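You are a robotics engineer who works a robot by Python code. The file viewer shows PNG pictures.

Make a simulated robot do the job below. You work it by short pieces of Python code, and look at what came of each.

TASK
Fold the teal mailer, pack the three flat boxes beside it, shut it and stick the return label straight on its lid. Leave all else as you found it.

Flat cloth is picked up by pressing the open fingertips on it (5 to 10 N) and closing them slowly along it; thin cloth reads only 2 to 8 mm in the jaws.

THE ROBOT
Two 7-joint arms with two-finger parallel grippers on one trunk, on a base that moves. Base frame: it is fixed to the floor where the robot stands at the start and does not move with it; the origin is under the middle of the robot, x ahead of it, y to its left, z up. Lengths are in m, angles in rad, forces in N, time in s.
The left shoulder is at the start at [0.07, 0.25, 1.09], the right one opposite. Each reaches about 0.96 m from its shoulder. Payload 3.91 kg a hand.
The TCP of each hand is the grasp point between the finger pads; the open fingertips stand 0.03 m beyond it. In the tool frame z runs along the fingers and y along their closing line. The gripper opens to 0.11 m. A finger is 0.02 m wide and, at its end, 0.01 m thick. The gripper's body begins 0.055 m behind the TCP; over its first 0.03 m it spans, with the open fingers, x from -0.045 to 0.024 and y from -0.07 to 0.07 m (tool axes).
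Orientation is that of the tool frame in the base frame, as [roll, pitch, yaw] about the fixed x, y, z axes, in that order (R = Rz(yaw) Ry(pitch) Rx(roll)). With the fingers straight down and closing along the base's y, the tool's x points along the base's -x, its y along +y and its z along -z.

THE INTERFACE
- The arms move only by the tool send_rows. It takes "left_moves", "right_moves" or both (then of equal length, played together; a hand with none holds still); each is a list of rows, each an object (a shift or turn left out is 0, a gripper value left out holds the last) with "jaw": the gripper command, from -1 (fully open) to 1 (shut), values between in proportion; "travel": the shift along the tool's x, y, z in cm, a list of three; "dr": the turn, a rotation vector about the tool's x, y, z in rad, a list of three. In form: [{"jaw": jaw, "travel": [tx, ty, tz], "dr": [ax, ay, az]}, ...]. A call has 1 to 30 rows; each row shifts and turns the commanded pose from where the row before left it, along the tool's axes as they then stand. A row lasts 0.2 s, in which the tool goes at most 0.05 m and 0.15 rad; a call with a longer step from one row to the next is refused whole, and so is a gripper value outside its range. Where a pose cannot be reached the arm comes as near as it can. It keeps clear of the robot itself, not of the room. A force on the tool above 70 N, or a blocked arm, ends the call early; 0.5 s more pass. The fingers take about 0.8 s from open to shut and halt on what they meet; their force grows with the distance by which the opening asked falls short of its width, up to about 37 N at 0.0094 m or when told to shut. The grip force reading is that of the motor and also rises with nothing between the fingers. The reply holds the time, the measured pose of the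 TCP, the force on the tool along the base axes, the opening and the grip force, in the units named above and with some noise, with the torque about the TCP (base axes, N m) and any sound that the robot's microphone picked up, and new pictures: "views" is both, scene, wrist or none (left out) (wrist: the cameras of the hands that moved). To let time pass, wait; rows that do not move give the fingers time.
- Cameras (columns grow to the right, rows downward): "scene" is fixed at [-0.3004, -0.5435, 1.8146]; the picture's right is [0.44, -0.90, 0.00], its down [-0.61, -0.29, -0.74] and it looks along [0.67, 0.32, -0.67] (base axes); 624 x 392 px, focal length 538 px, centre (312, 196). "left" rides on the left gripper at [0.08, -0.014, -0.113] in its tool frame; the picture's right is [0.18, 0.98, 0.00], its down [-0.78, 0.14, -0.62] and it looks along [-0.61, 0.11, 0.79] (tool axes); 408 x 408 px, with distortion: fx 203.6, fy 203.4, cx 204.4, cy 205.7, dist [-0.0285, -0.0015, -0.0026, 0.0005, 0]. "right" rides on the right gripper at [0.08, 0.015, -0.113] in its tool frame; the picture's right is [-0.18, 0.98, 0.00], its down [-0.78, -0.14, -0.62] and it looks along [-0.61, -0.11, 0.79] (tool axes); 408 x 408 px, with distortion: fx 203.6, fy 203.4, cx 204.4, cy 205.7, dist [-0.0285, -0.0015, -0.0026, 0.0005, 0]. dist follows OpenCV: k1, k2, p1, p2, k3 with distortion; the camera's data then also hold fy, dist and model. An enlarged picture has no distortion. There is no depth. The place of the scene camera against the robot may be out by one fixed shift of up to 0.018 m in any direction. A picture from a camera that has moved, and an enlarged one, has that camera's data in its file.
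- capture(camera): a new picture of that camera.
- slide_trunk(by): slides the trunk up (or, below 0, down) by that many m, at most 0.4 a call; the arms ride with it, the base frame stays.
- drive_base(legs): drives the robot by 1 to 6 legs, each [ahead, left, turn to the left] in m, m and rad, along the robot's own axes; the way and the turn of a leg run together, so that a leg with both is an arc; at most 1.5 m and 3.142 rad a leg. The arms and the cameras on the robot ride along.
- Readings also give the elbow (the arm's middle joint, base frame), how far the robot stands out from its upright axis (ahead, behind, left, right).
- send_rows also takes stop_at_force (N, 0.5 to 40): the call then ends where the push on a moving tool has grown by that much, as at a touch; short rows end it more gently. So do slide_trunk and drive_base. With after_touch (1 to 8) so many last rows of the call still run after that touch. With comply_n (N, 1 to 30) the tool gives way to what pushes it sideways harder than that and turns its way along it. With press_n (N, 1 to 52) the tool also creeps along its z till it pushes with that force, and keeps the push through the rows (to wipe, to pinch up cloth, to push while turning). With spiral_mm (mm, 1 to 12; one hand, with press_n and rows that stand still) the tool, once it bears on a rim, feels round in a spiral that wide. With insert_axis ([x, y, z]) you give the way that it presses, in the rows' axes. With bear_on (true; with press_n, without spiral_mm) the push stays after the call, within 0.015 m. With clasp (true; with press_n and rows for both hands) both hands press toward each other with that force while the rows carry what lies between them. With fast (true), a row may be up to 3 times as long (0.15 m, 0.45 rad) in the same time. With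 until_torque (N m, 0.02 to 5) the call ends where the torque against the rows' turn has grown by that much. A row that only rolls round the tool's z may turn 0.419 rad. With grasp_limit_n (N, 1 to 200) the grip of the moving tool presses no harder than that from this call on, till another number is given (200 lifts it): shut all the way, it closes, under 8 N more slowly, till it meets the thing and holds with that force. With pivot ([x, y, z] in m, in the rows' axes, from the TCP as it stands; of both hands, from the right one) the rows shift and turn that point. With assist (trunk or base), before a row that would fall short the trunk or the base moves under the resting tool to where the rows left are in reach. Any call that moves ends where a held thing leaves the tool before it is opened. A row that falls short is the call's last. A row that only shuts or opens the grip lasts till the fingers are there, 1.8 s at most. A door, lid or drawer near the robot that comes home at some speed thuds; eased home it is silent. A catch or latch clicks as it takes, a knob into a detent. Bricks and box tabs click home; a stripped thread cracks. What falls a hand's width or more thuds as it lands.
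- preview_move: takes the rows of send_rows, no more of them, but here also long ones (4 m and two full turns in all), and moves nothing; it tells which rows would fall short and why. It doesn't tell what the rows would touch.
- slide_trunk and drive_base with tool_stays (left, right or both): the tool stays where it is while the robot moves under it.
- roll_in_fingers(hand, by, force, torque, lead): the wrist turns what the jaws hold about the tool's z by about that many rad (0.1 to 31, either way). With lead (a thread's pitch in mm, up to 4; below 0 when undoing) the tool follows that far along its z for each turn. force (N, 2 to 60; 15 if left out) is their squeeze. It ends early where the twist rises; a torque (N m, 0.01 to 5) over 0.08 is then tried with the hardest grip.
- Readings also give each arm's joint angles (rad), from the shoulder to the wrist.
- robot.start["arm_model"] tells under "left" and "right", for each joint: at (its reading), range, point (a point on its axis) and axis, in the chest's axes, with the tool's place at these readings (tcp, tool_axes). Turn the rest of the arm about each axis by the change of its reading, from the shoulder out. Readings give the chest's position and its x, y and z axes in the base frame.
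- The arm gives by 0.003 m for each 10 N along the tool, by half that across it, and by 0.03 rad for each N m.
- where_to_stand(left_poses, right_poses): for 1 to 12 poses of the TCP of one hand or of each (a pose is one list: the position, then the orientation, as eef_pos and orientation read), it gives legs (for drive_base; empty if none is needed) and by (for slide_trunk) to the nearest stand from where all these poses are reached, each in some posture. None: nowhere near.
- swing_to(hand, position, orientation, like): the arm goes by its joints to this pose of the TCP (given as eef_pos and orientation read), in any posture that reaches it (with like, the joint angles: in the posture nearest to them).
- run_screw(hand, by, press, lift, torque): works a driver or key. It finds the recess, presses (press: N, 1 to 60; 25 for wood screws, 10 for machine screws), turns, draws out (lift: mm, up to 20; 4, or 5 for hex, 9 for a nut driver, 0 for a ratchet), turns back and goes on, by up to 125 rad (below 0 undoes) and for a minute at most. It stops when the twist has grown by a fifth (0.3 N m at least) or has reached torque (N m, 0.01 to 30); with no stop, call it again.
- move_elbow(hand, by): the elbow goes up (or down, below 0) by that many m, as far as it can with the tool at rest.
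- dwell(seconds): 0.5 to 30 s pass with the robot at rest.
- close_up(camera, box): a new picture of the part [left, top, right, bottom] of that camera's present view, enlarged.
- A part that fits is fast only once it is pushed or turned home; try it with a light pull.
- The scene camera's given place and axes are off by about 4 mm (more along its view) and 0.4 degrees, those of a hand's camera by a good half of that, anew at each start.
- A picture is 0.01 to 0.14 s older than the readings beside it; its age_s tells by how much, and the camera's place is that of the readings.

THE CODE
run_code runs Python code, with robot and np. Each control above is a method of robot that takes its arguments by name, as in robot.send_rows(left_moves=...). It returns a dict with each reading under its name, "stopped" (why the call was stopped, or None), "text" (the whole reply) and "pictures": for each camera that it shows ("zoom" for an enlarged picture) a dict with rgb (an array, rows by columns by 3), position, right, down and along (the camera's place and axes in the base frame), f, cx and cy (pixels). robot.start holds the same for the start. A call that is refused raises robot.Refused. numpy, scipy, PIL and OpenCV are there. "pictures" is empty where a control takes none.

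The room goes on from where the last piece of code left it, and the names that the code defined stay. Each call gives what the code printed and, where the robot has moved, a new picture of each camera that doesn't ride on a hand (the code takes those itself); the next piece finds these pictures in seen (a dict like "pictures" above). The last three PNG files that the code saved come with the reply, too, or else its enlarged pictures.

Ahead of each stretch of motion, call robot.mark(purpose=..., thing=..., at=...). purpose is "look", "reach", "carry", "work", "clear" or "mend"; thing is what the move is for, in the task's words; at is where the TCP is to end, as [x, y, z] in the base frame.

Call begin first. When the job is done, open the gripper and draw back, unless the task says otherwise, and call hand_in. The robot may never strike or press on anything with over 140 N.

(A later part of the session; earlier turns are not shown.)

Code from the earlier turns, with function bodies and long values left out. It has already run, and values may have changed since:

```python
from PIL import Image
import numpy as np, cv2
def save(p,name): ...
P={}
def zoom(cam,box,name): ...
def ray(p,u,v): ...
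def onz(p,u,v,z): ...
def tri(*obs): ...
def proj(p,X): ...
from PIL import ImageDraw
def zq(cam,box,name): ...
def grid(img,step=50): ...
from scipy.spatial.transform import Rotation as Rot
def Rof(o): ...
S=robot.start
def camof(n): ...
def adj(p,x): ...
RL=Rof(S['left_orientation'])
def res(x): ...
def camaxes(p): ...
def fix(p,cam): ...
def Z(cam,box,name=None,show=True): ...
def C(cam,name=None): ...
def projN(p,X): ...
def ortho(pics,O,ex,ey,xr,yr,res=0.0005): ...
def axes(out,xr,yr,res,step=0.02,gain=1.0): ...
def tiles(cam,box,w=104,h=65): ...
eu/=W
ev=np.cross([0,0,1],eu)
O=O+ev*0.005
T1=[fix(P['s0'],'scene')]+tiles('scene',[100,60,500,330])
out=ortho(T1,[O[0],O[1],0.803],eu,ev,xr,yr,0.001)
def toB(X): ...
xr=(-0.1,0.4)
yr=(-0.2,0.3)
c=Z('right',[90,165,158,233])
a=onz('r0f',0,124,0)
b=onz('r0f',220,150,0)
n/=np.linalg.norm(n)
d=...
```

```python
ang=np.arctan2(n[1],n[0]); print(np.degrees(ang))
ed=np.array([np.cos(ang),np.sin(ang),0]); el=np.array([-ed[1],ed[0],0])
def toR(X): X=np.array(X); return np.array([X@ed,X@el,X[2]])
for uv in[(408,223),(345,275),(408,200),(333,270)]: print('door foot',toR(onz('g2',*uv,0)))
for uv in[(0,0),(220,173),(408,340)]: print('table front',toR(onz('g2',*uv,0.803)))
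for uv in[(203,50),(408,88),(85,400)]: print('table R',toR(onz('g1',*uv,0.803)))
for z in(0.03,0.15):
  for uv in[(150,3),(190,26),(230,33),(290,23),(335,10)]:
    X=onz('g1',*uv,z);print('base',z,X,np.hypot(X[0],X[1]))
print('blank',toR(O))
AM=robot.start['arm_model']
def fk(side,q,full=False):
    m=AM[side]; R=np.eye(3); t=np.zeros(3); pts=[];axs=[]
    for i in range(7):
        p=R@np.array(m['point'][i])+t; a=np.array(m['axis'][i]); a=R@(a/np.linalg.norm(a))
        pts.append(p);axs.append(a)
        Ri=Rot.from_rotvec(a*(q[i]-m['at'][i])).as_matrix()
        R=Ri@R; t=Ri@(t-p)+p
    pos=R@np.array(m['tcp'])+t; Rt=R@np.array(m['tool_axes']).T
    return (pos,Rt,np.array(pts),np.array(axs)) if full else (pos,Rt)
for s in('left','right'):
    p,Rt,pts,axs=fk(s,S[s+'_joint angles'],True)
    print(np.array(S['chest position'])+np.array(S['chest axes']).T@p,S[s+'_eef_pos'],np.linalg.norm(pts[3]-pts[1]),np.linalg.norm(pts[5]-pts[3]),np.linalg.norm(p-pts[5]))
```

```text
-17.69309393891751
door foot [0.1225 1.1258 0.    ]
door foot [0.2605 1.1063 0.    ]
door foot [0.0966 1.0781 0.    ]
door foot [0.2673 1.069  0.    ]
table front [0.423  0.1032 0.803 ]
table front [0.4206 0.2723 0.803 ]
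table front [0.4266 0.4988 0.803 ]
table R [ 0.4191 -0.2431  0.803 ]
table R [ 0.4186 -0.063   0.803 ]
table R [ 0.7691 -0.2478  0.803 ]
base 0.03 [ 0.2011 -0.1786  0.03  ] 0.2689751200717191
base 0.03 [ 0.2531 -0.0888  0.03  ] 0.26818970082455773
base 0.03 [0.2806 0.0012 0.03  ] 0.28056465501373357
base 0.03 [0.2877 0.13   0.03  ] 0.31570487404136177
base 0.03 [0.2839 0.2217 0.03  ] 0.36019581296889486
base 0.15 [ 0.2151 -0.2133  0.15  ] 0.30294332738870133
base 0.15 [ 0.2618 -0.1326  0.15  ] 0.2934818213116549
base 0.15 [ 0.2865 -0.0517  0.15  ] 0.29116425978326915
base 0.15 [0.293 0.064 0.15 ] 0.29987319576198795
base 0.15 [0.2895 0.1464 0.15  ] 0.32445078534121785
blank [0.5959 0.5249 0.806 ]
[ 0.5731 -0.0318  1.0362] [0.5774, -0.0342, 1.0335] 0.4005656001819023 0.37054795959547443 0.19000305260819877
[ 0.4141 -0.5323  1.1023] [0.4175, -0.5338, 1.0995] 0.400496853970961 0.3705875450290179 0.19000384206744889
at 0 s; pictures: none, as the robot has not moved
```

```python
ez=np.array([0,0,1.0])
class BF:  # blank frame
    O=O.copy(); eu=eu.copy(); ev=ev.copy()
def MB(): return np.array([BF.eu,BF.ev,ez]).T
def Bp(p): return BF.O+MB()@(np.array(p,float)/1000)      # mm in blank frame -> base
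def Bi(X): return MB().T@(np.array(X)-BF.O)*1000
def Rx(a): return Rot.from_rotvec([np.radians(a),0,0]).as_matrix()
def Ry(a): return Rot.from_rotvec([0,np.radians(a),0]).as_matrix()
def Rz(a): return Rot.from_rotvec([0,0,np.radians(a)]).as_matrix()
RD=np.array([[0,-1,0],[-1,0,0],[0,0,-1.0]]).T   # fingers down, camera toward the robot (-v), closing along u (blank frame)
def ik(side,pos,R,q0,it=150):
    q=np.array(q0,float); rg=np.array(AM[side]['range'])
    for k in range(it):
        p,Rt,pts,axs=fk(side,q,True)
        e=np.r_[pos-p,0.3*Rot.from_matrix(R@Rt.T).as_rotvec()]
        if np.linalg.norm(e)<2e-4: break
        J=np.vstack([np.cross(axs,p-pts).T,0.3*axs.T])
        mid=rg.mean(1);h=(rg[:,1]-rg[:,0])/2
        w=1/(1+4*((q-mid)/h)**6)
        dq=w*(J.T@np.linalg.solve((J*w)@J.T+1e-4*np.eye(6),e)); dq*=min(1,0.25/max(1e-9,abs(dq).max()))
        q=np.clip(q+dq,rg[:,0]+0.01,rg[:,1]-0.01)
    return q,np.linalg.norm(e),pts
def ear_pose(th,ph,beta=50,a=45,s=38):
    # back-right ear as a handle
    Rw=Rx(th); ah=Rw@np.array([np.cos(np.radians(ph)),0,np.sin(np.radians(ph))]); sh=Rw@np.array([0,1.,0])
    p=np.array([112,74,-1.5])+a*ah+s*sh
    z=-(np.cos(np.radians(beta))*ah+np.sin(np.radians(beta))*sh); x=np.sin(np.radians(beta))*ah-np.cos(np.radians(beta))*sh
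    return p,np.array([x,np.cross(z,x),z]).T
KR=[([150,102,27],RD),ear_pose(0,90),ear_pose(45,45),ear_pose(90,0),ear_pose(120,0),ear_pose(90,0),ear_pose(90,100),([70,0,30],Ry(8)@RD),([170,-90,60],RD),([220,0,27],RD),([90,0,130],RD),([390,80,30],Rz(20)@RD),([0,0,40],Rx(10)@Rz(90)@RD),([600,140,78],Rz(18)@Rx(88)@Rz(90)@RD),([35,-70,80],Rx(80)@Rz(90)@RD)]
KL=[([-60,-45,25],Rx(38)@RD),([-60,-110,27],Ry(-12)@Rz(-90)@RD),([-60,0,70],Ry(-12)@Rz(-90)@RD),([-190,90,60],Ry(-35)@Rz(-90)@RD),([-105,10,60],Rx(20)@RD),([-220,0,20],Ry(-20)@RD),([-90,0,130],RD)]
def test(d,l,hd,zc):
    pos=d*ed+l*el+[0,0,zc]; Rc=Rz(hd)
    for side,K in(('right',KR),('left',KL)):
        q=np.array(S[side+'_joint angles']); rg=np.array(AM[side]['range'])
        for p,R in K:
            q,e,pts=ik(side,Rc.T@(Bp(p)-pos),Rc.T@MB()@R,q)
            print(side[0],np.round(p),'err %.3f'%e,'marg %.2f j%d'%(np.minimum(q-rg[:,0],rg[:,1]-q).min(),np.minimum(q-rg[:,0],rg[:,1]-q).argmin()),np.round(q,2),'elb',np.round(toR(pos+Rc@pts[3]),2))
test(0.06,0.35,-17.7,1.12)
```

```text
r [150 102  27] err 0.244 marg 0.01 j1 [-1.14  2.56  1.    1.68  1.8  -1.02  1.61] elb [ 0.44 -0.1   1.26]
r [112. 112.  44.] err 0.348 marg 0.01 j1 [-1.14  2.56  0.91  1.21  2.83 -1.44  0.89] elb [ 0.44 -0.11  1.25]
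r [144.  78.  48.] err 0.169 marg 0.01 j1 [-1.14  2.56  0.91  1.73  2.28 -0.56  0.56] elb [ 0.44 -0.11  1.25]
r [157.  74.  36.] err 0.136 marg 0.01 j1 [-1.14  2.56  0.82  1.9   1.44 -0.2   0.29] elb [ 0.44 -0.11  1.25]
r [157.  55.  31.] err 0.176 marg 0.01 j1 [-1.14  2.56  0.81  2.12  0.22 -0.73  1.15] elb [ 0.44 -0.11  1.25]
r [157.  74.  36.] err 0.136 marg 0.01 j1 [-1.14  2.56  0.82  1.9   1.44 -0.2   0.29] elb [ 0.44 -0.11  1.25]
r [104.  30.  37.] err 0.378 marg 0.01 j1 [-1.14  2.56  1.09  2.04  1.1  -1.59  2.65] elb [ 0.44 -0.1   1.26]
r [70  0 30] err 0.305 marg 0.01 j1 [-1.14  2.56  1.09  1.86  1.62 -0.9   1.98] elb [ 0.44 -0.1   1.26]
r [170 -90  60] err 0.216 marg 0.01 j1 [-1.14  2.56  1.15  2.13  1.62 -1.08  2.17] elb [ 0.44 -0.1   1.26]
r [220   0  27] err 0.160 marg 0.01 j1 [-1.14  2.56  0.99  2.01  1.63 -1.    1.89] elb [ 0.44 -0.11  1.25]
r [ 90   0 130] err 0.258 marg 0.01 j1 [-1.14  2.56  1.25  1.81  1.82 -1.22  1.87] elb [ 0.44 -0.1   1.26]
r [390  80  30] err 0.000 marg 0.01 j0 [-1.14  2.45  0.74  2.04  1.65 -0.95  1.14] elb [ 0.42 -0.14  1.24]
r [ 0  0 40] err 0.411 marg 0.01 j1 [-1.14  2.56  1.17  1.81  1.52 -1.15  0.6 ] elb [ 0.44 -0.1   1.26]
r [600 140  78] err 0.000 marg 0.04 j0 [-1.11  1.57  0.32  2.22 -1.   -0.94  0.73] elb [ 0.14 -0.3   1.11]
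r [ 35 -70  80] err 0.651 marg 0.01 j1 [-1.14  2.56  0.99  2.19  1.26 -2.    2.07] elb [ 0.44 -0.11  1.25]
l [-60 -45  25] err 0.000 marg 0.24 j3 [ 0.99  1.13 -1.37  2.27 -2.5   1.06 -2.15] elb [0.29 0.96 1.02]
l [ -60 -110   27] err 0.310 marg 0.01 j6 [ 1.57  1.1  -1.87  2.13 -1.57  1.18 -2.99] elb [0.32 0.95 1.11]
l [-60   0  70] err 0.334 marg 0.01 j6 [ 1.29  0.89 -1.36  1.83 -1.57  1.49 -2.99] elb [0.38 0.9  1.05]
l [-190   90   60] err 0.508 marg 0.01 j6 [ 1.    0.66 -0.7   1.11 -1.57  1.8  -2.99] elb [0.41 0.84 0.96]
l [-105   10   60] err 0.000 marg 0.36 j6 [ 0.76  0.84 -0.73  1.98 -2.16  1.6  -2.64] elb [0.33 0.89 0.93]
l [-220    0   20] err 0.016 marg 0.01 j6 [ 0.96  0.96 -0.95  1.46 -1.57  1.6  -2.99] elb [0.33 0.92 0.99]
l [-90   0 130] err 0.000 marg 0.17 j5 [ 1.22  0.84 -1.1   1.85 -1.74  1.83 -2.52] elb [0.39 0.89 1.03]
at 0 s; pictures: none, as the robot has not moved
```

```python
rng=np.random.default_rng(0)
def allik(side,pos,R,n=25):
    rg=np.array(AM[side]['range']); out=[]
    for k in range(n):
        q0=rg[:,0]+rng.random(7)*(rg[:,1]-rg[:,0])
        q,e,pts=ik(side,pos,R,q0,80)
        if e<1e-3: out.append((np.minimum(q-rg[:,0],rg[:,1]-q).min(),q,pts))
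    return sorted(out,key=lambda t:-t[0])
cp=0.06*ed+0.35*el+[0,0,1.12]; Rc=Rz(-17.7)
for m,q,pts in allik('right',Rc.T@(Bp(KR[0][0])-cp),Rc.T@MB()@KR[0][1],40)[:12]: print(round(m,2),np.round(q,2),np.round(toR(cp+Rc@pts[3]),2))
def test(d,l,hd,zc,side,K,q):
    pos=d*ed+l*el+[0,0,zc]; Rc=Rz(hd); rg=np.array(AM[side]['range'])
    for p,R in K:
        q,e,pts=ik(side,Rc.T@(Bp(p)-pos),Rc.T@MB()@R,q)
        print(side[0],np.round(p),'err %.3f'%e,'marg %.2f j%d'%(np.minimum(q-rg[:,0],rg[:,1]-q).min(),np.minimum(q-rg[:,0],rg[:,1]-q).argmin()),np.round(q,2),'elb',np.round(toR(pos+Rc@pts[3]),2))
test(0.06,0.35,-17.7,1.12,'right',KR,[1.2,0.6,1.2,1.5,-1.5,-1.6,0])
```

```text
0.63 [ 1.51  0.27 -1.75  1.52  1.53 -1.37  1.56] [0.52 0.01 1.1 ]
0.37 [ 1.26  0.28 -1.4   1.52 -1.87  1.64 -1.62] [0.5  0.01 1.  ]
0.34 [ 1.23  0.27 -1.36  1.52  1.24 -1.66  1.51] [0.5  0.01 1.  ]
0.23 [ 1.11  0.24 -1.2   1.52 -2.04  1.78 -1.68] [0.48 0.03 0.95]
0.22 [ 1.1   0.23 -1.18  1.52  1.09 -1.79  1.45] [0.48 0.03 0.95]
0.17 [ 1.95  0.04 -2.39  1.52  2.13 -0.86  1.41] [0.5  0.1  1.26]
0.09 [ 1.99 -0.02 -2.47  1.52 -0.89  0.8  -1.79] [0.5  0.12 1.27]
0.09 [ 0.98  0.17 -1.01  1.52 -2.21  1.91 -1.77] [0.46 0.05 0.91]
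0.08 [ 0.96  0.16 -0.98  1.52 -2.24  1.93 -1.78] [0.46 0.05 0.9 ]
0.06 [ 2.01 -0.04 -2.51  1.52  2.3  -0.77  1.32] [0.49 0.13 1.28]
0.01 [ 0.9   0.11 -0.88  1.52 -2.35  2.   -1.84] [0.45 0.07 0.88]
r [150 102  27] err 0.074 marg 0.01 j1 [ 0.58 -0.39 -0.16  1.53 -0.34 -2.    0.5 ] elb [0.34 0.26 0.82]
r [112. 112.  44.] err 0.000 marg 0.01 j5 [ 1.22 -0.02 -1.19  0.71  1.83 -2.    1.13] elb [0.5  0.13 0.99]
r [144.  78.  48.] err 0.000 marg 0.48 j5 [ 0.91  0.34 -0.93  1.66  1.28 -1.53  0.77] elb [ 0.44 -0.02  0.9 ]
r [157.  74.  36.] err 0.000 marg 0.65 j3 [ 0.82  0.48 -0.97  1.86  1.1  -1.2  -0.19] elb [ 0.4  -0.07  0.88]
r [157.  55.  31.] err 0.000 marg 0.45 j3 [ 0.76  0.5  -1.11  2.06  0.48 -1.15 -0.13] elb [ 0.38 -0.08  0.87]
r [157.  74.  36.] err 0.000 marg 0.65 j3 [ 0.83  0.49 -1.    1.86  1.11 -1.19 -0.18] elb [ 0.4  -0.07  0.89]
r [104.  30.  37.] err 0.000 marg 0.01 j5 [ 0.48 -0.24 -0.85  1.72 -0.52 -2.    1.09] elb [0.32 0.21 0.79]
r [70  0 30] err 0.000 marg 0.01 j5 [ 0.75 -0.09 -0.86  1.62  0.62 -2.    1.41] elb [0.41 0.15 0.84]
r [170 -90  60] err 0.000 marg 0.01 j5 [ 0.99  0.18 -1.21  2.02  1.12 -2.    1.95] elb [0.46 0.05 0.91]
r [220   0  27] err 0.000 marg 0.08 j5 [ 0.93  0.36 -1.12  1.95  1.06 -1.93  1.67] elb [ 0.44 -0.02  0.9 ]
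r [ 90   0 130] err 0.000 marg 0.02 j5 [ 1.19  0.04 -1.13  1.64  1.19 -1.99  1.74] elb [0.5  0.1  0.98]
r [390  80  30] err 0.000 marg 0.16 j5 [ 0.83  0.78 -0.92  2.04  1.15 -1.85  0.99] elb [ 0.35 -0.17  0.93]
r [ 0  0 40] err 0.000 marg 0.22 j5 [ 1.16 -0.14 -1.33  1.37  0.93 -1.79  0.12] elb [0.49 0.18 0.97]
r [600 140  78] err 0.000 marg 0.29 j3 [ 0.95  1.57 -1.74  2.22 -1.   -0.95  0.74] elb [ 0.14 -0.3   1.11]
r [ 35 -70  80] err 0.000 marg 0.01 j5 [ 0.64 -0.24 -1.44  1.65 -0.88 -2.   -0.28] elb [0.36 0.21 0.81]
at 0 s; pictures: none, as the robot has not moved
```

```python
def gboxes(gap,side):
    g=gap/2; s=-1 if side=='left' else 1
    return {'fA':[(-10,10),(g,g+10),(0,30)],'fB':[(-10,10),(-g-10,-g),(0,30)],
     'fA2':[(-11,11),(g,g+15),(-55,0)],'fB2':[(-11,11),(-g-15,-g),(-55,0)],
     'rail':[(-24,24),(-70,70),(-72,-55)],'hous':[(-45,26),(-58,58),(-112,-70)],'cyl':[(-42,42),(-42,42),(-150,-112)],
     'wrist':[(-58,58),(-58,58),(-245,-150)],'cam':[(66,112),(s*15-21,s*15+21),(-146,-100)],'arm':[(20,90),(s*10-10,s*10+10),(-140,-115)]}
def drawg(p,pos,R,gap,side,im):
    d=ImageDraw.Draw(im)
    for k,b in gboxes(gap,side).items():
        c=np.array([[b[0][i],b[1][j],b[2][l]] for i in(0,1) for j in(0,1) for l in(0,1)])/1000
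        uv,_=projN(p,pos+c@R.T)
        for i in range(8):
            for m in(1,2,4):
                if i&m==0: d.line([tuple(uv[i]),tuple(uv[i|m])],fill=(255,0,0))
    return im
p=Z('scene',[180,45,370,165]); im=Image.fromarray(p['rgb']).resize((1248,784)); q=dict(p); q['f']*=2;q['cx']*=2;q['cy']*=2
drawg(q,np.array(S['left_eef_pos']),RL,110,'left',im).save('g1.png')
p=Z('scene',[0,0,104,65])
for l in(1.02,1.05,1.1):
    o,d=ray(fix(P['s0'],'scene'),36,36); print('handle',toR(o+d*(l-o@el)/(d@el))); o,d=ray(fix(P['s0'],'scene'),11,54); print('   end',toR(o+d*(l-o@el)/(d@el)))
test(0.06,0.31,-10,1.13,'right',KR,[1.5,0.3,-1.75,1.5,1.5,-1.4,1.5])
KL=[([-60,-45,25],Rx(38)@RD),([-40,10,25],Ry(-30)@RD),([-190,90,60],Ry(-35)@Rz(-90)@RD),([-105,10,60],Rx(20)@RD),([-220,0,20],Ry(-20)@RD),([-90,0,130],RD)]
test(0.06,0.31,-10,1.13,'left',KL,[1.0,1.1,-1.37,2.27,0.64,-1.06,1.0])
```

```text
handle [0.4109 1.02   1.0643]
   end [0.3253 1.02   1.0383]
handle [0.4206 1.05   1.0508]
   end [0.3334 1.05   1.0243]
handle [0.4367 1.1    1.0281]
   end [0.3469 1.1    1.0008]
r [150 102  27] err 0.000 marg 0.63 j5 [ 1.49  0.36 -1.74  1.57  1.49 -1.37  1.67] elb [0.55 0.   1.1 ]
r [112. 112.  44.] err 0.000 marg 0.23 j5 [ 1.33  0.16 -1.56  0.85  2.21 -1.77  1.16] elb [0.55 0.08 1.04]
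r [144.  78.  48.] err 0.000 marg 0.79 j3 [ 1.32  0.57 -1.54  1.72  1.6  -1.02  0.93] elb [ 0.52 -0.08  1.05]
r [157.  74.  36.] err 0.000 marg 0.59 j3 [ 1.3   0.68 -1.63  1.92  1.17 -0.74  0.2 ] elb [ 0.5  -0.12  1.05]
r [157.  55.  31.] err 0.000 marg 0.42 j3 [ 1.22  0.63 -1.68  2.09  0.4  -1.01  0.46] elb [ 0.5  -0.1   1.02]
r [157.  74.  36.] err 0.000 marg 0.59 j3 [ 1.34  0.68 -1.68  1.92  1.18 -0.71  0.22] elb [ 0.5  -0.12  1.06]
r [104.  30.  37.] err 0.000 marg 0.01 j5 [ 1.19  0.09 -1.56  1.71  0.61 -2.    2.09] elb [0.53 0.11 0.99]
r [70  0 30] err 0.000 marg 0.26 j5 [ 0.99  0.13 -1.16  1.64  0.97 -1.74  1.73] elb [0.5  0.08 0.92]
r [170 -90  60] err 0.000 marg 0.06 j5 [ 1.01  0.23 -1.25  2.03  1.14 -1.94  2.06] elb [0.5  0.04 0.93]
r [220   0  27] err 0.000 marg 0.14 j5 [ 0.95  0.44 -1.17  1.99  1.09 -1.87  1.8 ] elb [ 0.48 -0.04  0.92]
r [ 90   0 130] err 0.000 marg 0.06 j5 [ 1.2   0.12 -1.15  1.66  1.22 -1.95  1.84] elb [0.54 0.09 1.  ]
r [390  80  30] err 0.000 marg 0.23 j5 [ 0.81  0.89 -0.96  2.12  1.17 -1.78  1.13] elb [ 0.4  -0.2   0.96]
r [ 0  0 40] err 0.000 marg 0.24 j5 [ 1.18 -0.07 -1.34  1.37  0.96 -1.76  0.2 ] elb [0.52 0.17 0.98]
r [600 140  78] err 0.000 marg 0.21 j3 [ 1.03  1.64 -1.96  2.3  -1.03 -1.13  0.73] elb [ 0.2  -0.33  1.13]
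r [ 35 -70  80] err 0.000 marg 0.01 j5 [ 0.59 -0.24 -1.35  1.58 -0.97 -2.   -0.29] elb [0.36 0.21 0.81]
l [-60 -45  25] err 0.000 marg 0.36 j3 [ 1.04  1.04 -1.39  2.15  0.72 -0.99  0.83] elb [0.24 0.93 1.02]
l [-40  10  25] err 0.000 marg 0.67 j5 [ 1.21  0.75 -1.39  1.56  1.82 -1.34  0.28] elb [0.34 0.86 1.03]
l [-190   90   60] err 0.000 marg 0.36 j5 [ 1.3   0.55 -1.27  0.83  1.89 -1.65 -1.75] elb [0.4  0.81 1.04]
l [-105   10   60] err 0.000 marg 0.66 j3 [ 1.26  0.88 -1.4   1.85  1.19 -1.26  0.53] elb [0.31 0.9  1.05]
l [-220    0   20] err 0.000 marg 0.53 j5 [ 1.26  0.83 -1.39  1.26  1.74 -1.48 -0.05] elb [0.32 0.88 1.05]
l [-90   0 130] err 0.000 marg 0.39 j5 [ 1.5   0.76 -1.49  1.72  1.53 -1.61  0.51] elb [0.36 0.87 1.11]
at 0 s; pictures: g1.png
```

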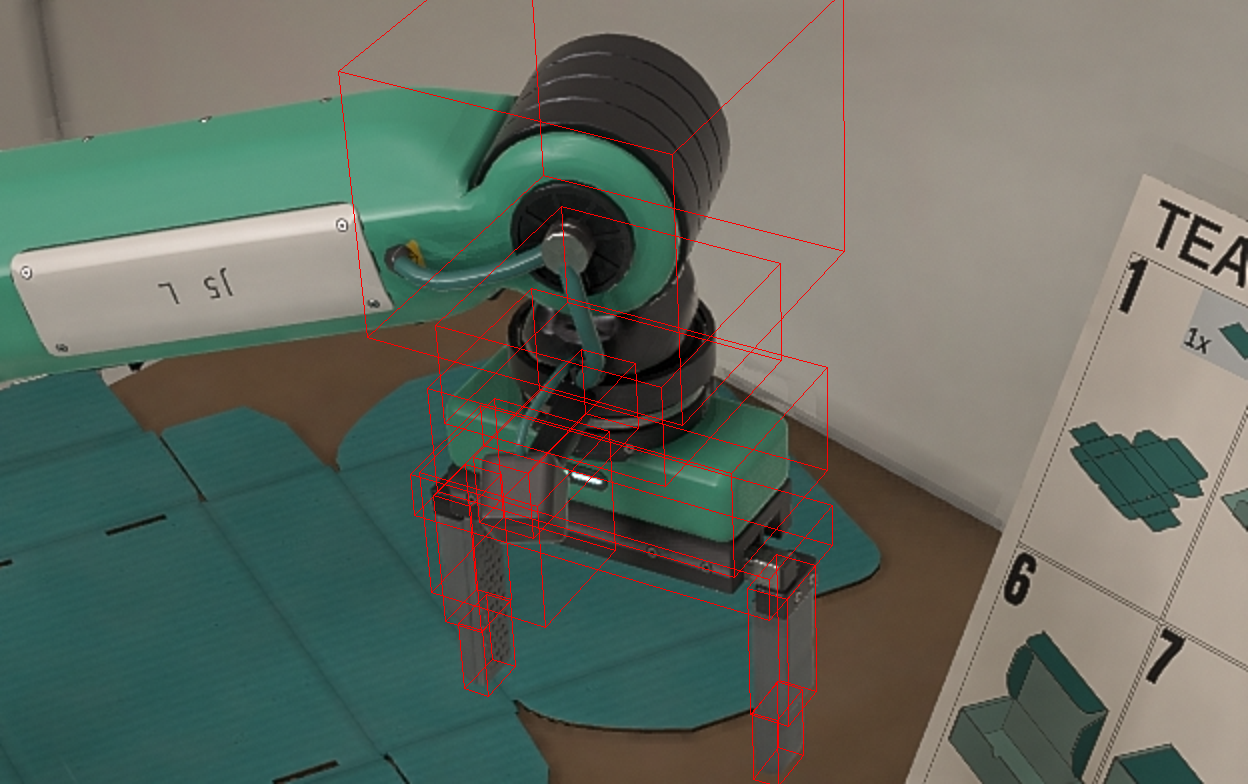

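```python
def fkf(side,q):
    m=AMc[side]; R=np.eye(3); t=np.zeros(3); pts=np.zeros((7,3));axs=np.zeros((7,3))
    for i in range(7):
        p=R@m['p'][i]+t; a=R@m['a'][i]; pts[i]=p;axs[i]=a
        th=q[i]-m['at'][i]; K=np.array([[0,-a[2],a[1]],[a[2],0,-a[0]],[-a[1],a[0],0]])
        Ri=np.eye(3)+np.sin(th)*K+(1-np.cos(th))*K@K
        R=Ri@R; t=Ri@(t-p)+p
    return R@m['tcp']+t,R@m['ax'],pts,axs
AMc={s:{'p':np.array(AM[s]['point']),'a':np.array(AM[s]['axis'])/np.linalg.norm(AM[s]['axis'],axis=1)[:,None],'at':np.array(AM[s]['at']),'tcp':np.array(AM[s]['tcp']),'ax':np.array(AM[s]['tool_axes']).T} for s in('left','right')}
RG=np.array(AM['left']['range']);MID=RG.mean(1);HH=(RG[:,1]-RG[:,0])/2
def ik2(side,pos,R,q0,it=45,ns=1.0):
    q=np.array(q0,float)
    for k in range(it):
        p,Rt,pts,axs=fkf(side,q)
        e=np.r_[pos-p,0.3*cv2.Rodrigues(R@Rt.T)[0].ravel()]
        J=np.vstack([np.cross(axs,p-pts).T,0.3*axs.T]); Ji=J.T@np.linalg.inv(J@J.T+1e-5*np.eye(6))
        g=np.exp(-(q-RG[:,0])/0.25)-np.exp(-(RG[:,1]-q)/0.25)
        dq=Ji@e+(ns*0.5*(np.eye(7)-Ji@J)@g if k<it-6 else 0); dq*=min(1,0.25/max(1e-9,abs(dq).max()))
        q=np.clip(q+dq,RG[:,0],RG[:,1])
    return q,np.linalg.norm(e),pts
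KR2=[([150,102,27],RD),ear_pose(0,90,45),ear_pose(120,0,45),ear_pose(90,100,45),([170,-90,60],RD),([90,0,130],RD),([0,0,40],Rx(10)@Rz(90)@RD)]
for st in[(0.06,0.31,-10,1.09),(0.06,0.33,-17.7,1.09),(0.06,0.33,-17.7,1.19),(0.04,0.35,-17.7,1.19),(0.06,0.35,-22,1.19),(0.06,0.33,-12,1.22)]:
    pos=st[0]*ed+st[1]*el+[0,0,st[3]]; Rc=Rz(st[2]); print(st)
    for side,K,q0 in(('right',KR2,[1.5,0.3,-1.75,1.5,1.5,-1.4,1.5]),('left',KL,[1.2,0.8,-1.4,1.6,1.5,-1.3,0.3])):
        o=[]
        for p,R in K:
            q,e,pts=ik2(side,Rc.T@(Bp(p)-pos),Rc.T@MB()@R,q0); E=toR(pos+Rc@pts[3])
            o.append('%s%.2f(l%.2f z%.2f)'%('!' if e>1e-3 else '',np.minimum(q-RG[:,0],RG[:,1]-q).min(),E[1],E[2]))
        print('  ',side[0],' '.join(o))
```

```text
(0.06, 0.31, -10, 1.09)
   r 0.64(l0.00 z1.10) 0.31(l0.07 z1.04) 0.37(l-0.12 z1.01) 0.33(l0.16 z1.15) 0.47(l0.04 z1.14) 0.58(l0.07 z1.18) 0.34(l0.17 z1.10)
   l 0.32(l0.93 z1.00) 0.68(l0.87 z1.02) 0.40(l0.82 z1.05) 0.65(l0.90 z1.05) 0.57(l0.89 z1.06) 0.53(l0.86 z1.16)
(0.06, 0.33, -17.7, 1.09)
   r 0.63(l0.01 z1.09) 0.23(l0.10 z1.04) 0.44(l-0.11 z1.01) 0.29(l0.15 z1.13) 0.53(l0.03 z1.14) 0.46(l0.08 z1.18) 0.22(l0.17 z1.09)
   l 0.22(l0.95 z1.01) 0.71(l0.89 z1.02) 0.46(l0.86 z1.05) 0.53(l0.92 z1.05) 0.59(l0.92 z1.05) 0.51(l0.89 z1.15)
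(0.06, 0.33, -17.7, 1.19)
   r 0.61(l0.02 z1.11) 0.26(l0.13 z1.08) 0.58(l-0.11 z1.04) 0.28(l0.14 z1.11) 0.57(l0.03 z1.13) 0.46(l0.08 z1.20) 0.22(l0.18 z1.10)
   l 0.35(l0.94 z1.07) 0.81(l0.88 z1.07) 0.53(l0.84 z1.09) 0.60(l0.91 z1.10) 0.70(l0.91 z1.10) 0.59(l0.89 z1.18)
(0.04, 0.35, -17.7, 1.19)
   r 0.64(l0.03 z1.11) 0.20(l0.17 z1.09) 0.61(l-0.10 z1.05) 0.31(l0.13 z1.11) 0.59(l0.03 z1.14) 0.50(l0.08 z1.20) 0.26(l0.18 z1.10)
   l 0.39(l0.94 z1.06) 0.80(l0.88 z1.07) 0.53(l0.84 z1.09) 0.65(l0.92 z1.10) 0.69(l0.91 z1.10) 0.60(l0.89 z1.19)
(0.06, 0.35, -22, 1.19)
   r 0.56(l0.03 z1.11) 0.20(l0.16 z1.08) 0.61(l-0.10 z1.04) 0.28(l0.13 z1.10) 0.54(l0.03 z1.13) 0.42(l0.08 z1.19) 0.18(l0.18 z1.09)
   l 0.29(l0.95 z1.08) 0.82(l0.90 z1.07) 0.58(l0.87 z1.09) 0.53(l0.93 z1.11) 0.73(l0.93 z1.11) 0.58(l0.90 z1.18)
(0.06, 0.33, -12, 1.22)
   r 0.70(l0.01 z1.12) 0.34(l0.11 z1.10) 0.56(l-0.10 z1.06) 0.27(l0.14 z1.12) 0.55(l0.04 z1.13) 0.58(l0.08 z1.20) 0.33(l0.18 z1.11)
   l 0.46(l0.92 z1.06) 0.80(l0.86 z1.08) 0.51(l0.81 z1.10) 0.71(l0.90 z1.11) 0.70(l0.89 z1.11) 0.63(l0.88 z1.20)
at 0 s; pictures: none, as the robot has not moved
```

```python
tgt=0.06*ed+0.31*el; th=np.radians(-11)+0.005
dl=Rz(np.degrees(0.005))@(tgt-np.array([0.001,0.0016,0]))
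V=np.array([[np.sin(th),-(1-np.cos(th))],[1-np.cos(th),np.sin(th)]])/th
a,l=np.linalg.solve(V,dl[:2]); print(tgt,a,l,th)
robot.mark(purpose='reach',thing='teal mailer',at=[float(x) for x in Bp([-60,-45,25])])
r=robot.drive_base(legs=[[float(a),float(l),float(th)]]); print(r['text'])
r=robot.slide_trunk(by=0.10); print(r['text']); ST=r
```

```text
[0.1514 0.2771 0.    ] 0.12273533014350263 0.28937460124247627 -0.18698621771937624
clock: 2.7
left_eef_pos: [0.7109, 0.1345, 1.0343]
left_orientation: [3.137, -0.002, 2.955]
left_force: [-0.5, -0.4, 0.6]
left_moment: [-0.02, 0.0, 0.0]
left_finger_gap: 0.11
left_grasp_force: 0.1
left_joint angles: [1.651, 0.195, -1.321, 1.494, -1.511, 1.841, -1.824]
left_elbow: [0.6649, 0.4905, 1.1276]
right_eef_pos: [0.4608, -0.3275, 1.0993]
right_orientation: [3.141, -0.002, 2.956]
right_force: [0.4, 0.1, 1.3]
right_moment: [-0.01, 0.0, 0.01]
right_finger_gap: 0.11
right_grasp_force: 0.0
right_joint angles: [0.213, 1.932, 0.045, 1.876, 1.993, -1.707, 0.304]
right_elbow: [0.0921, -0.3461, 1.2335]
trunk travel left (down, up): [-0.525, 0.415]
robot x, y, heading: [0.1483, 0.273, -0.186]
stands out: [0.625, 0.29, 0.38, 0.705]
chest position: [0.1516, 0.2706, 1.0908]
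chest axes: [[0.9827, -0.1851, -0.0032], [0.1851, 0.9827, 0.0021], [0.0027, -0.0027, 1.0]]
clock: 4.5
left_eef_pos: [0.711, 0.1341, 1.1347]
left_orientation: [3.137, -0.004, 2.955]
left_force: [-0.1, 0.5, 0.6]
left_moment: [0.04, 0.01, 0.01]
left_finger_gap: 0.11
left_grasp_force: 0.0
left_joint angles: [1.653, 0.194, -1.319, 1.491, -1.51, 1.845, -1.826]
left_elbow: [0.6635, 0.4911, 1.2277]
right_eef_pos: [0.4622, -0.3289, 1.1984]
right_orientation: [3.141, -0.004, 2.956]
right_force: [0.5, -0.5, 0.5]
right_moment: [0.0, 0.01, 0.0]
right_finger_gap: 0.11
right_grasp_force: 0.1
right_joint angles: [0.209, 1.936, 0.049, 1.874, 1.997, -1.707, 0.302]
right_elbow: [0.0928, -0.348, 1.3334]
trunk travel left (down, up): [-0.625, 0.315]
robot x, y, heading: [0.1482, 0.2729, -0.186]
stands out: [0.626, 0.29, 0.38, 0.705]
chest position: [0.1537, 0.2711, 1.1877]
chest axes: [[0.9827, -0.1852, -0.0036], [0.1852, 0.9827, 0.0021], [0.0031, -0.0027, 1.0]]
at 4 s; pictures: scene
```

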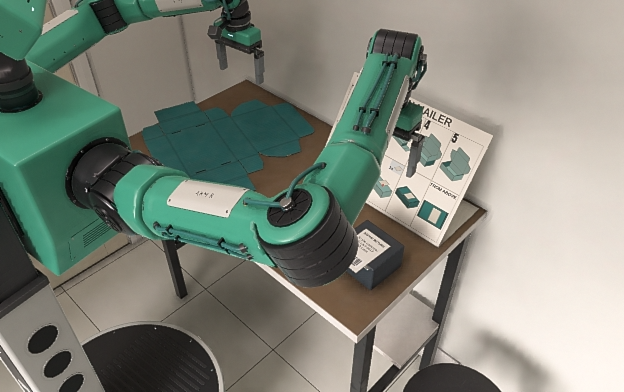

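```python
T2=tiles('scene',[130,80,340,215])
xr=(-0.28,0.28);yr=(-0.16,0.38)
axes(ortho(T2,O,eu,ev,xr,yr,0.0005),xr,yr,0.0005,gain=1.7).save('o1.png')
Z('scene',[385,170,489,250],'g2')
C('left','l1');C('right','r1')
Image.fromarray(np.hstack([P['l1']['rgb'],P['r1']['rgb']])).save('r1.png')
import os; os.remove('l1.png')
```

```text
at 4 s; pictures: o1.png, g2.png, r1.png
```

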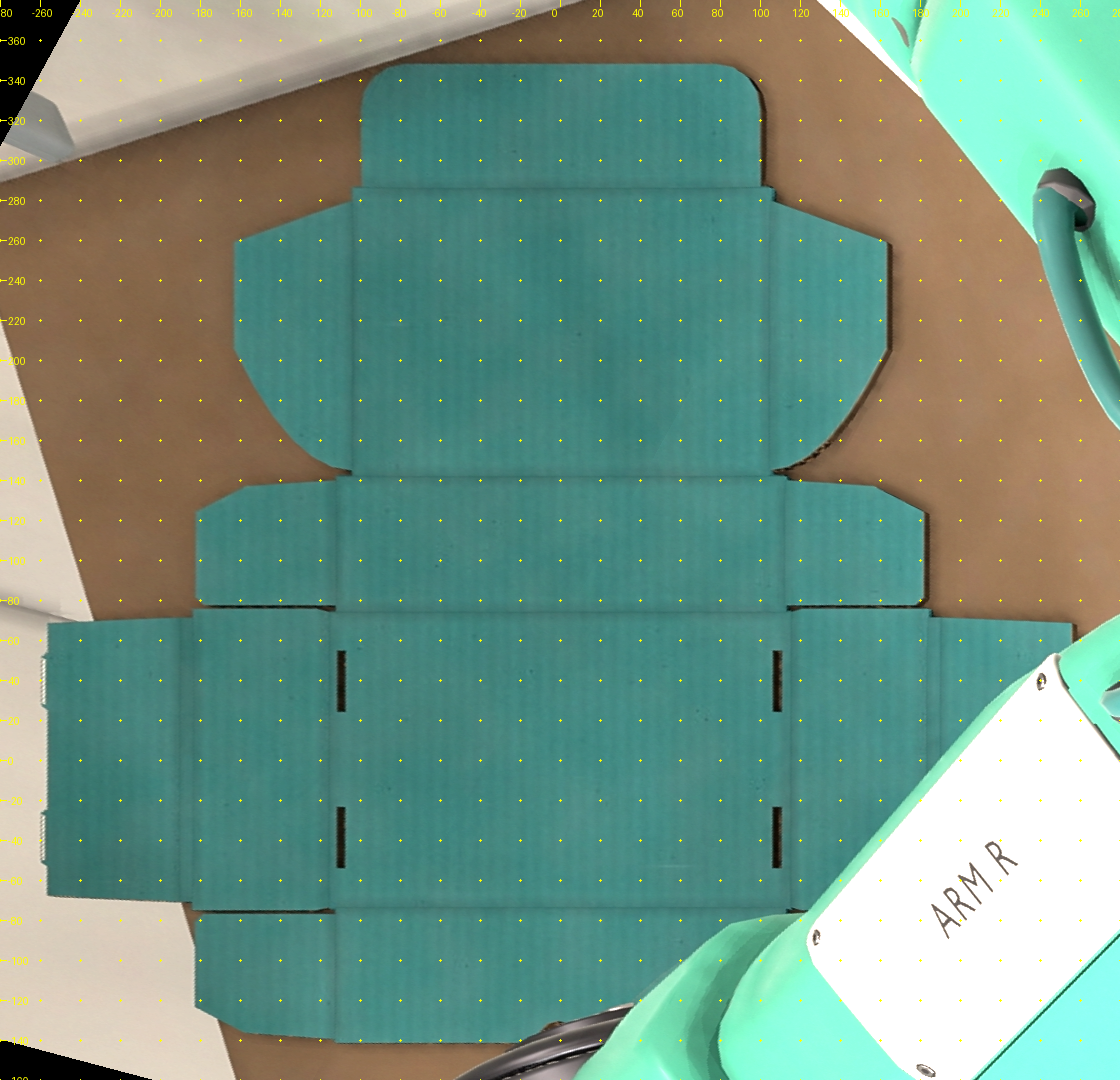

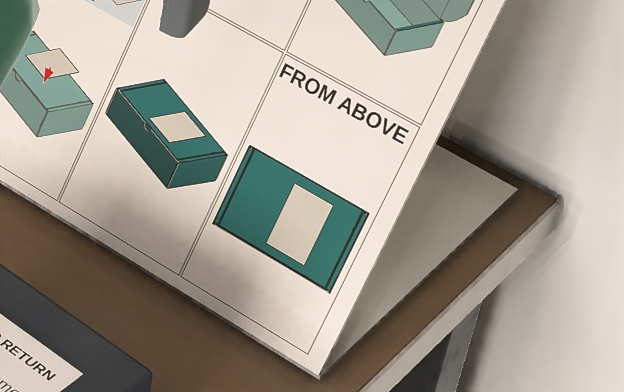

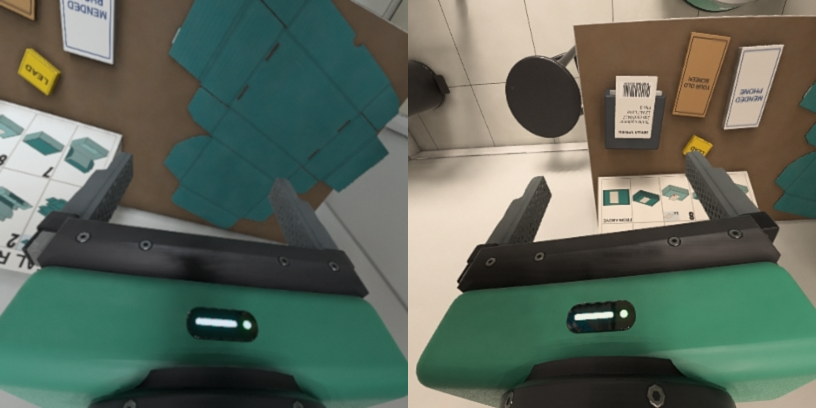

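```python
p=Z('scene',[412,195,454,237],'g2',False)
q0=P['g2']; 
src=[]
im=Image.fromarray(p['rgb']); im.save('g2.png')
TL=[P['l1']]+tiles('left',[150,0,408,240],68,68)
xr=(-0.28,0.28);yr=(-0.16,0.38)
axes(ortho(TL,O,eu,ev,xr,yr,0.0005),xr,yr,0.0005,gain=1.9).save('o1.png')
TR=[P['r1']]+tiles('right',[170,10,408,200],68,68)
xr=(0.26,0.72);yr=(-0.03,0.33)
axes(ortho(TR,O+[0,0,0.008],eu,ev,xr,yr,0.0005),xr,yr,0.0005,gain=1.2).save('o2.png')
```

```text
Traceback (most recent call last):
  File "code21", line 6, in <module>
    TL=[P['l1']]+tiles('left',[150,0,408,240],68,68)
                 ~~~~~^^^^^^^^^^^^^^^^^^^^^^^^^^^^^^
  File "code10", line 50, in tiles
    L.append(Z(cam,[x,y,x+w,y+h]))
             ~^^^^^^^^^^^^^^^^^^^
  File "code10", line 12, in Z
    r=robot.close_up(camera=cam,box=[int(round(b)) for b in box]); p=fix(r['pictures']['zoom'],cam)
Refused: 410 is not a number from 0 to 408
at 4 s; pictures: g2.png
```

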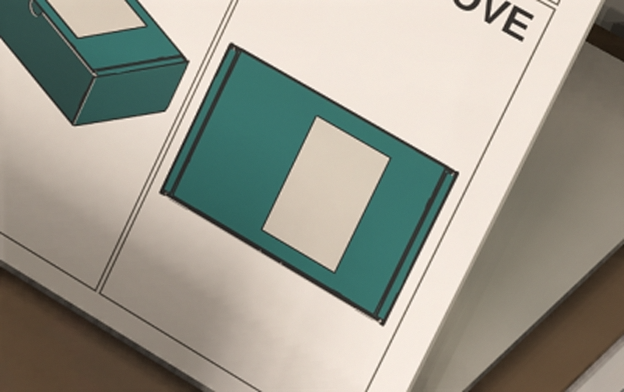

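```python
Hh=cv2.getPerspectiveTransform(np.float32([[231,43],[459,172],[383,325],[160,192]]),np.float32([[-116.5,75.5],[116.5,75.5],[116.5,-75.5],[-116.5,-75.5]]))
print('label corners',cv2.perspectiveTransform(np.float32([[[316,116],[391,158],[336,272],[262,229]]]),Hh))
def tiles(cam,box,w=None,h=None):
    W_,H_=(624,392) if cam=='scene' else (408,408)
    if w is None: w,h=(104,65) if cam=='scene' else (68,68)
    L=[]
    for y in range(box[1],box[3],h-8):
        for x in range(box[0],box[2],w-8):
            x=max(0,min(x,W_-w));yy=max(0,min(y,H_-h)); L.append(Z(cam,[x,yy,x+w,yy+h]))
    return L
TL=[P['l1']]+tiles('left',[150,0,408,240])
xr=(-0.28,0.28);yr=(-0.16,0.38)
axes(ortho(TL,O,eu,ev,xr,yr,0.0005),xr,yr,0.0005,gain=1.9).save('o1.png')
TR=[P['r1']]+tiles('right',[170,10,408,200])
xr=(0.16,0.72);yr=(-0.03,0.33)
axes(ortho(TR,O+[0,0,0.008],eu,ev,xr,yr,0.0005),xr,yr,0.0005,gain=1.2).save('o2.png')
```

```text
label corners [[[-17.9189  56.0899]
  [ 58.2072  56.6514]
  [ 59.0247 -56.1395]
  [-17.2778 -56.8016]]]
at 4 s; pictures: o1.png, o2.png
```

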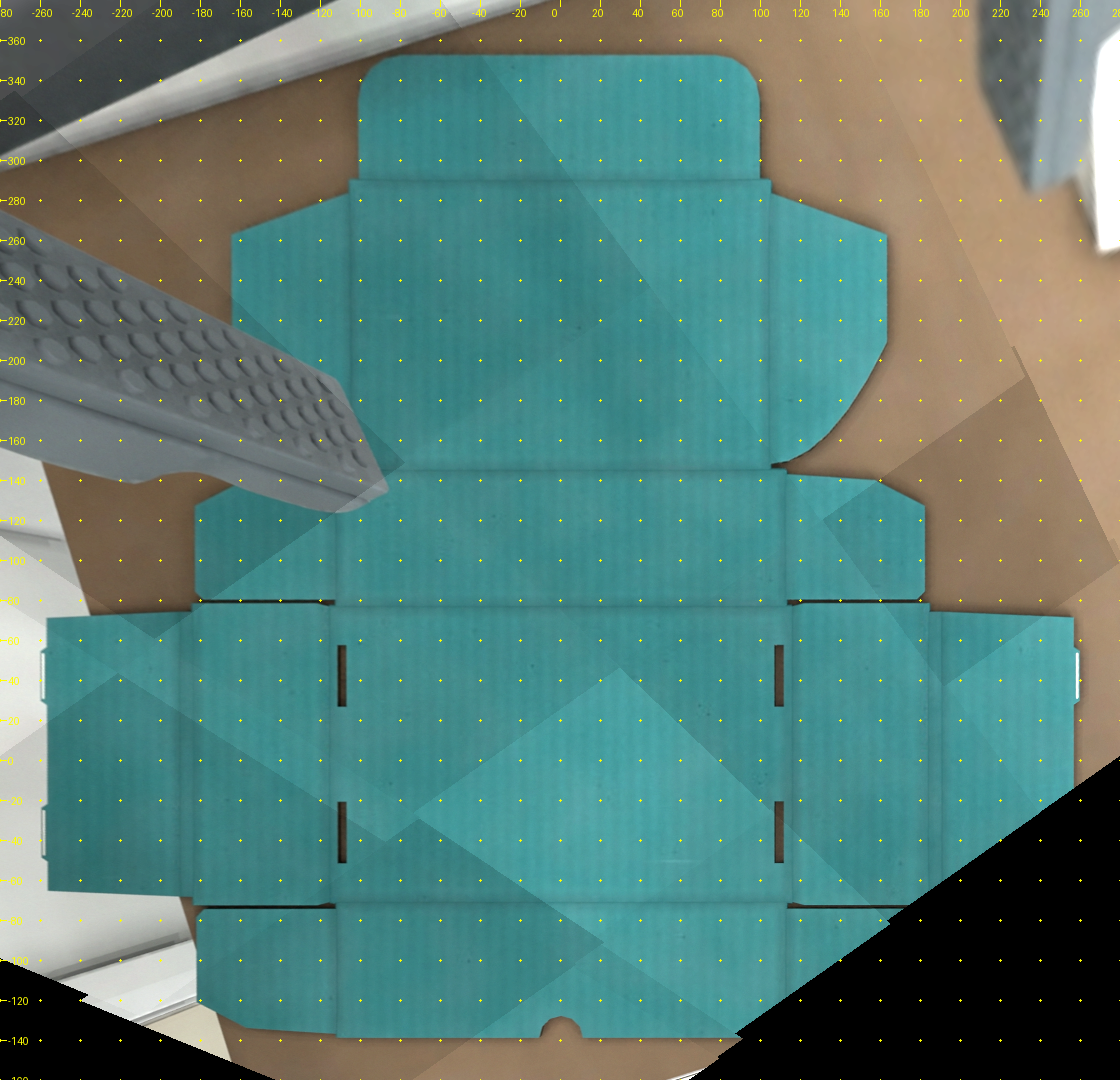

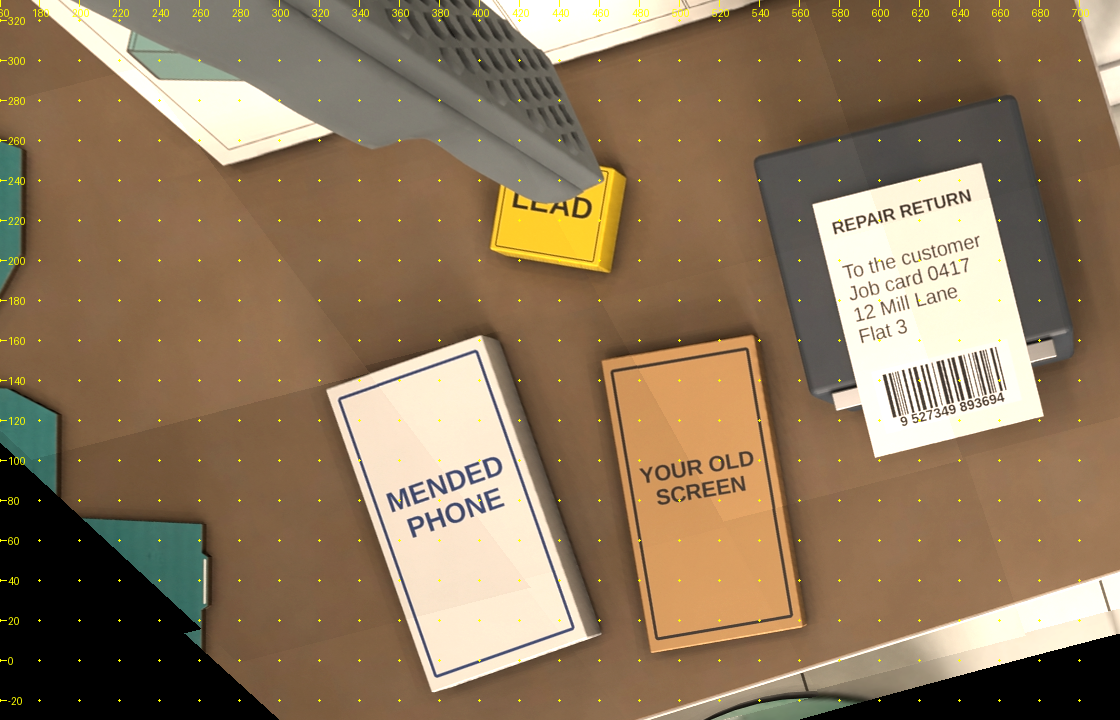

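```python
from scipy.spatial.transform import Slerp
from matplotlib.path import Path as MPath
```

```text
Traceback (most recent call last):
  File "code23", line 3, in <module>
    from matplotlib.path import Path as MPath
ModuleNotFoundError: No module named 'matplotlib'
at 4 s; pictures: none, as the robot has not moved
```

```python
from scipy.spatial.transform import Slerp
BF.O=O+ev*0.0015
def polypts(poly,step=4):
    poly=np.array(poly,float); lo=poly.min(0);hi=poly.max(0); c=poly.astype(np.float32).reshape(-1,1,2)
    g=[(x,y) for x in np.arange(lo[0],hi[0],step*2) for y in np.arange(lo[1],hi[1],step*2) if cv2.pointPolygonTest(c,(float(x),float(y)),False)>0]
    for a,b in zip(poly,np.roll(poly,-1,0)):
        n=int(np.linalg.norm(b-a)/step)+1; g+=[tuple(a+(b-a)*t/n) for t in range(n)]
    g=np.array(g); return np.c_[g,np.zeros(len(g))]
EAR=polypts([(0,2),(66,3),(70,7),(70,50),(46,63),(0,66)])
PAN={'base':polypts([(-115,-74),(115,-74),(115,74),(-115,74)]),'wall':polypts([(-112,0),(112,0),(112,68),(-112,68)]),'lid':polypts([(-105,0),(105,0),(105,144),(-105,144)]),
 'flap':polypts([(0,2),(15,6),(35,23),(59,63),(59,117),(0,138)]),'tuck':polypts([(-100,0),(100,0),(100,48),(85,62),(-85,62),(-100,48)]),
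 'side':polypts([(0,-75),(69,-75),(69,75),(0,75)]),'inner':polypts([(0,-72),(66,-69),(70,-54),(70,54),(66,69),(0,72)])}
def blank(back=0,front=0,lid=0,tuck=0,eBR=0,eBL=0,eFR=0,eFL=0,sR=0,sL=0,iR=0,iL=0,fR=0,fL=0):
    o={}; c=np.array([0,0,-1.5]); mx=np.array([-1,1,1]); my=np.array([1,-1,1])
    o['base']=PAN['base']+c
    def wall(X,t): return X@Rx(t).T+[0,74,0]+c
    def ear(ph): return EAR@Ry(-ph).T+[112,0,0]
    o['back']=wall(PAN['wall'],back);o['front']=wall(PAN['wall'],front)*my
    o['eBR']=wall(ear(eBR),back);o['eBL']=wall(ear(eBL),back)*mx;o['eFR']=wall(ear(eFR),front)*my;o['eFL']=wall(ear(eFL),front)*mx*my
    def L(X): return wall(X@Rx(lid).T+[0,68,0],back)
    o['lid']=L(PAN['lid']);o['tuck']=L(PAN['tuck']@Rx(tuck).T+[0,144,0])
    o['fR']=L(PAN['flap']@Ry(-fR).T+[104,0,0]);o['fL']=L(PAN['flap']@Ry(-fL).T+[104,0,0])*mx
    for k,s,i,m in(('R',sR,iR,1),('L',sL,iL,mx)):
        f=lambda X:(X@Ry(-s).T+[115,0,0]+c)*m
        o['s'+k]=f(PAN['side']); o['i'+k]=f(PAN['inner']@Ry(-i).T+np.array([6,0,0])@Ry(-i/2).T+[69,0,0])
    return o
def gboxes(gap,side):
    g=gap/2; s=-1 if side=='left' else 1
    return {'f+':[(-10,10),(g,g+10),(0,30)],'f-':[(-10,10),(-g-10,-g),(0,30)],
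     'F+':[(-11,11),(g,g+15),(-70,0)],'F-':[(-11,11),(-g-15,-g),(-70,0)],
     'rail':[(-24,24),(-57,57),(-72,-55)],'hous':[(-45,26),(-57,57),(-112,-70)],'cyl':[(-40,40),(-40,40),(-150,-112)],
     'wrist':[(-50,50),(-50,50),(-238,-150)],'cam':[(66,106),(s*15-18,s*15+18),(-146,-103)],'arm':[(20,90),(s*10-10,s*10+10),(-140,-115)]}
def clear(p,R,gap,side,B,lim=10,skip=()):
    out=[]
    for k,b in gboxes(gap,side).items():
        b=np.array(b,float)
        for n_,X in B.items():
            if (k[0].lower(),n_) in skip: continue
            Y=(X-p)@R; d=np.linalg.norm(np.maximum(np.maximum(b[:,0]-Y,Y-b[:,1]),0),axis=1).min()-1.5
            if d<lim: out.append('%s/%s %.0f'%(k,n_,d))
        cs=np.array([[b[0][i],b[1][j],b[2][l]] for i in(0,1) for j in(0,1) for l in(0,1)])@R.T+p
        if cs[:,2].min()+3<lim: out.append('%s/table %.1f'%(k,cs[:,2].min()+3))
    return out
def tipto(pt,R,loc):  # TCP (mm) that puts the tool-frame point loc at pt
    return np.array(pt,float)-R@np.array(loc,float)
RH=Rz(-10)@Rx(38)@RD
print(RH)
pH=tipto([-55,-25,0],RH,[10,0,30]); print(pH)
for t in(90,110,125,135): print(t,clear(pH,RH,60,'left',blank(back=t),20,skip=[('f','base')]))
for t,ph in[(0,90),(20,75),(45,45),(70,20),(90,0),(110,0),(125,0),(90,45),(90,90),(90,110)]:
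    p,R=ear_pose(t,ph,45); print(t,ph,clear(p,R,3,'right',blank(back=t,eBR=ph),14,skip=[('f','eBR')]))
```

```text
[[-0.1368 -0.9848  0.1069]
 [-0.776   0.1736  0.6063]
 [-0.6157  0.     -0.788 ]]
[-56.8389 -35.4289  29.7969]
90 ['f+/sL 19', 'f+/table 3.0', 'f-/table 3.0']
110 ['f+/sL 19', 'f+/table 3.0', 'f-/table 3.0']
125 ['f+/sL 19', 'f+/table 3.0', 'f-/table 3.0']
135 ['f+/sL 19', 'f+/table 3.0', 'f-/table 3.0', 'rail/lid 15', 'rail/fL 14', 'hous/lid -2', 'hous/tuck 1', 'hous/fL -2', 'cyl/lid -2', 'cyl/tuck -2', 'cyl/fL -1', 'wrist/tuck -2']
0 90 []
20 75 []
45 45 []
70 20 ['f+/sR 12', 'f-/sR 8', 'f-/table 10.5']
90 0 ['f+/sR 9', 'f+/table 11.2', 'f-/sR 8', 'f-/table 11.2']
110 0 ['f+/sR 5', 'f+/table 6.7', 'f-/sR 9', 'f-/table 11.1']
125 0 ['f+/sR 3', 'f+/table 2.9', 'f-/sR 8', 'f-/table 10.3', 'cam/table 12.0']
90 45 ['f+/base 13', 'f+/sR 9', 'f+/table 11.2', 'f-/sR 9', 'f-/table 11.2']
90 90 ['f+/base 9', 'f+/sR 9', 'f+/table 11.2', 'f-/base 8', 'f-/sR 8', 'f-/table 11.2']
90 110 ['f+/base 8', 'f+/back 10', 'f+/table 11.2', 'f-/base 9', 'f-/sR 9', 'f-/table 11.2']
at 4 s; pictures: none, as the robot has not moved
```

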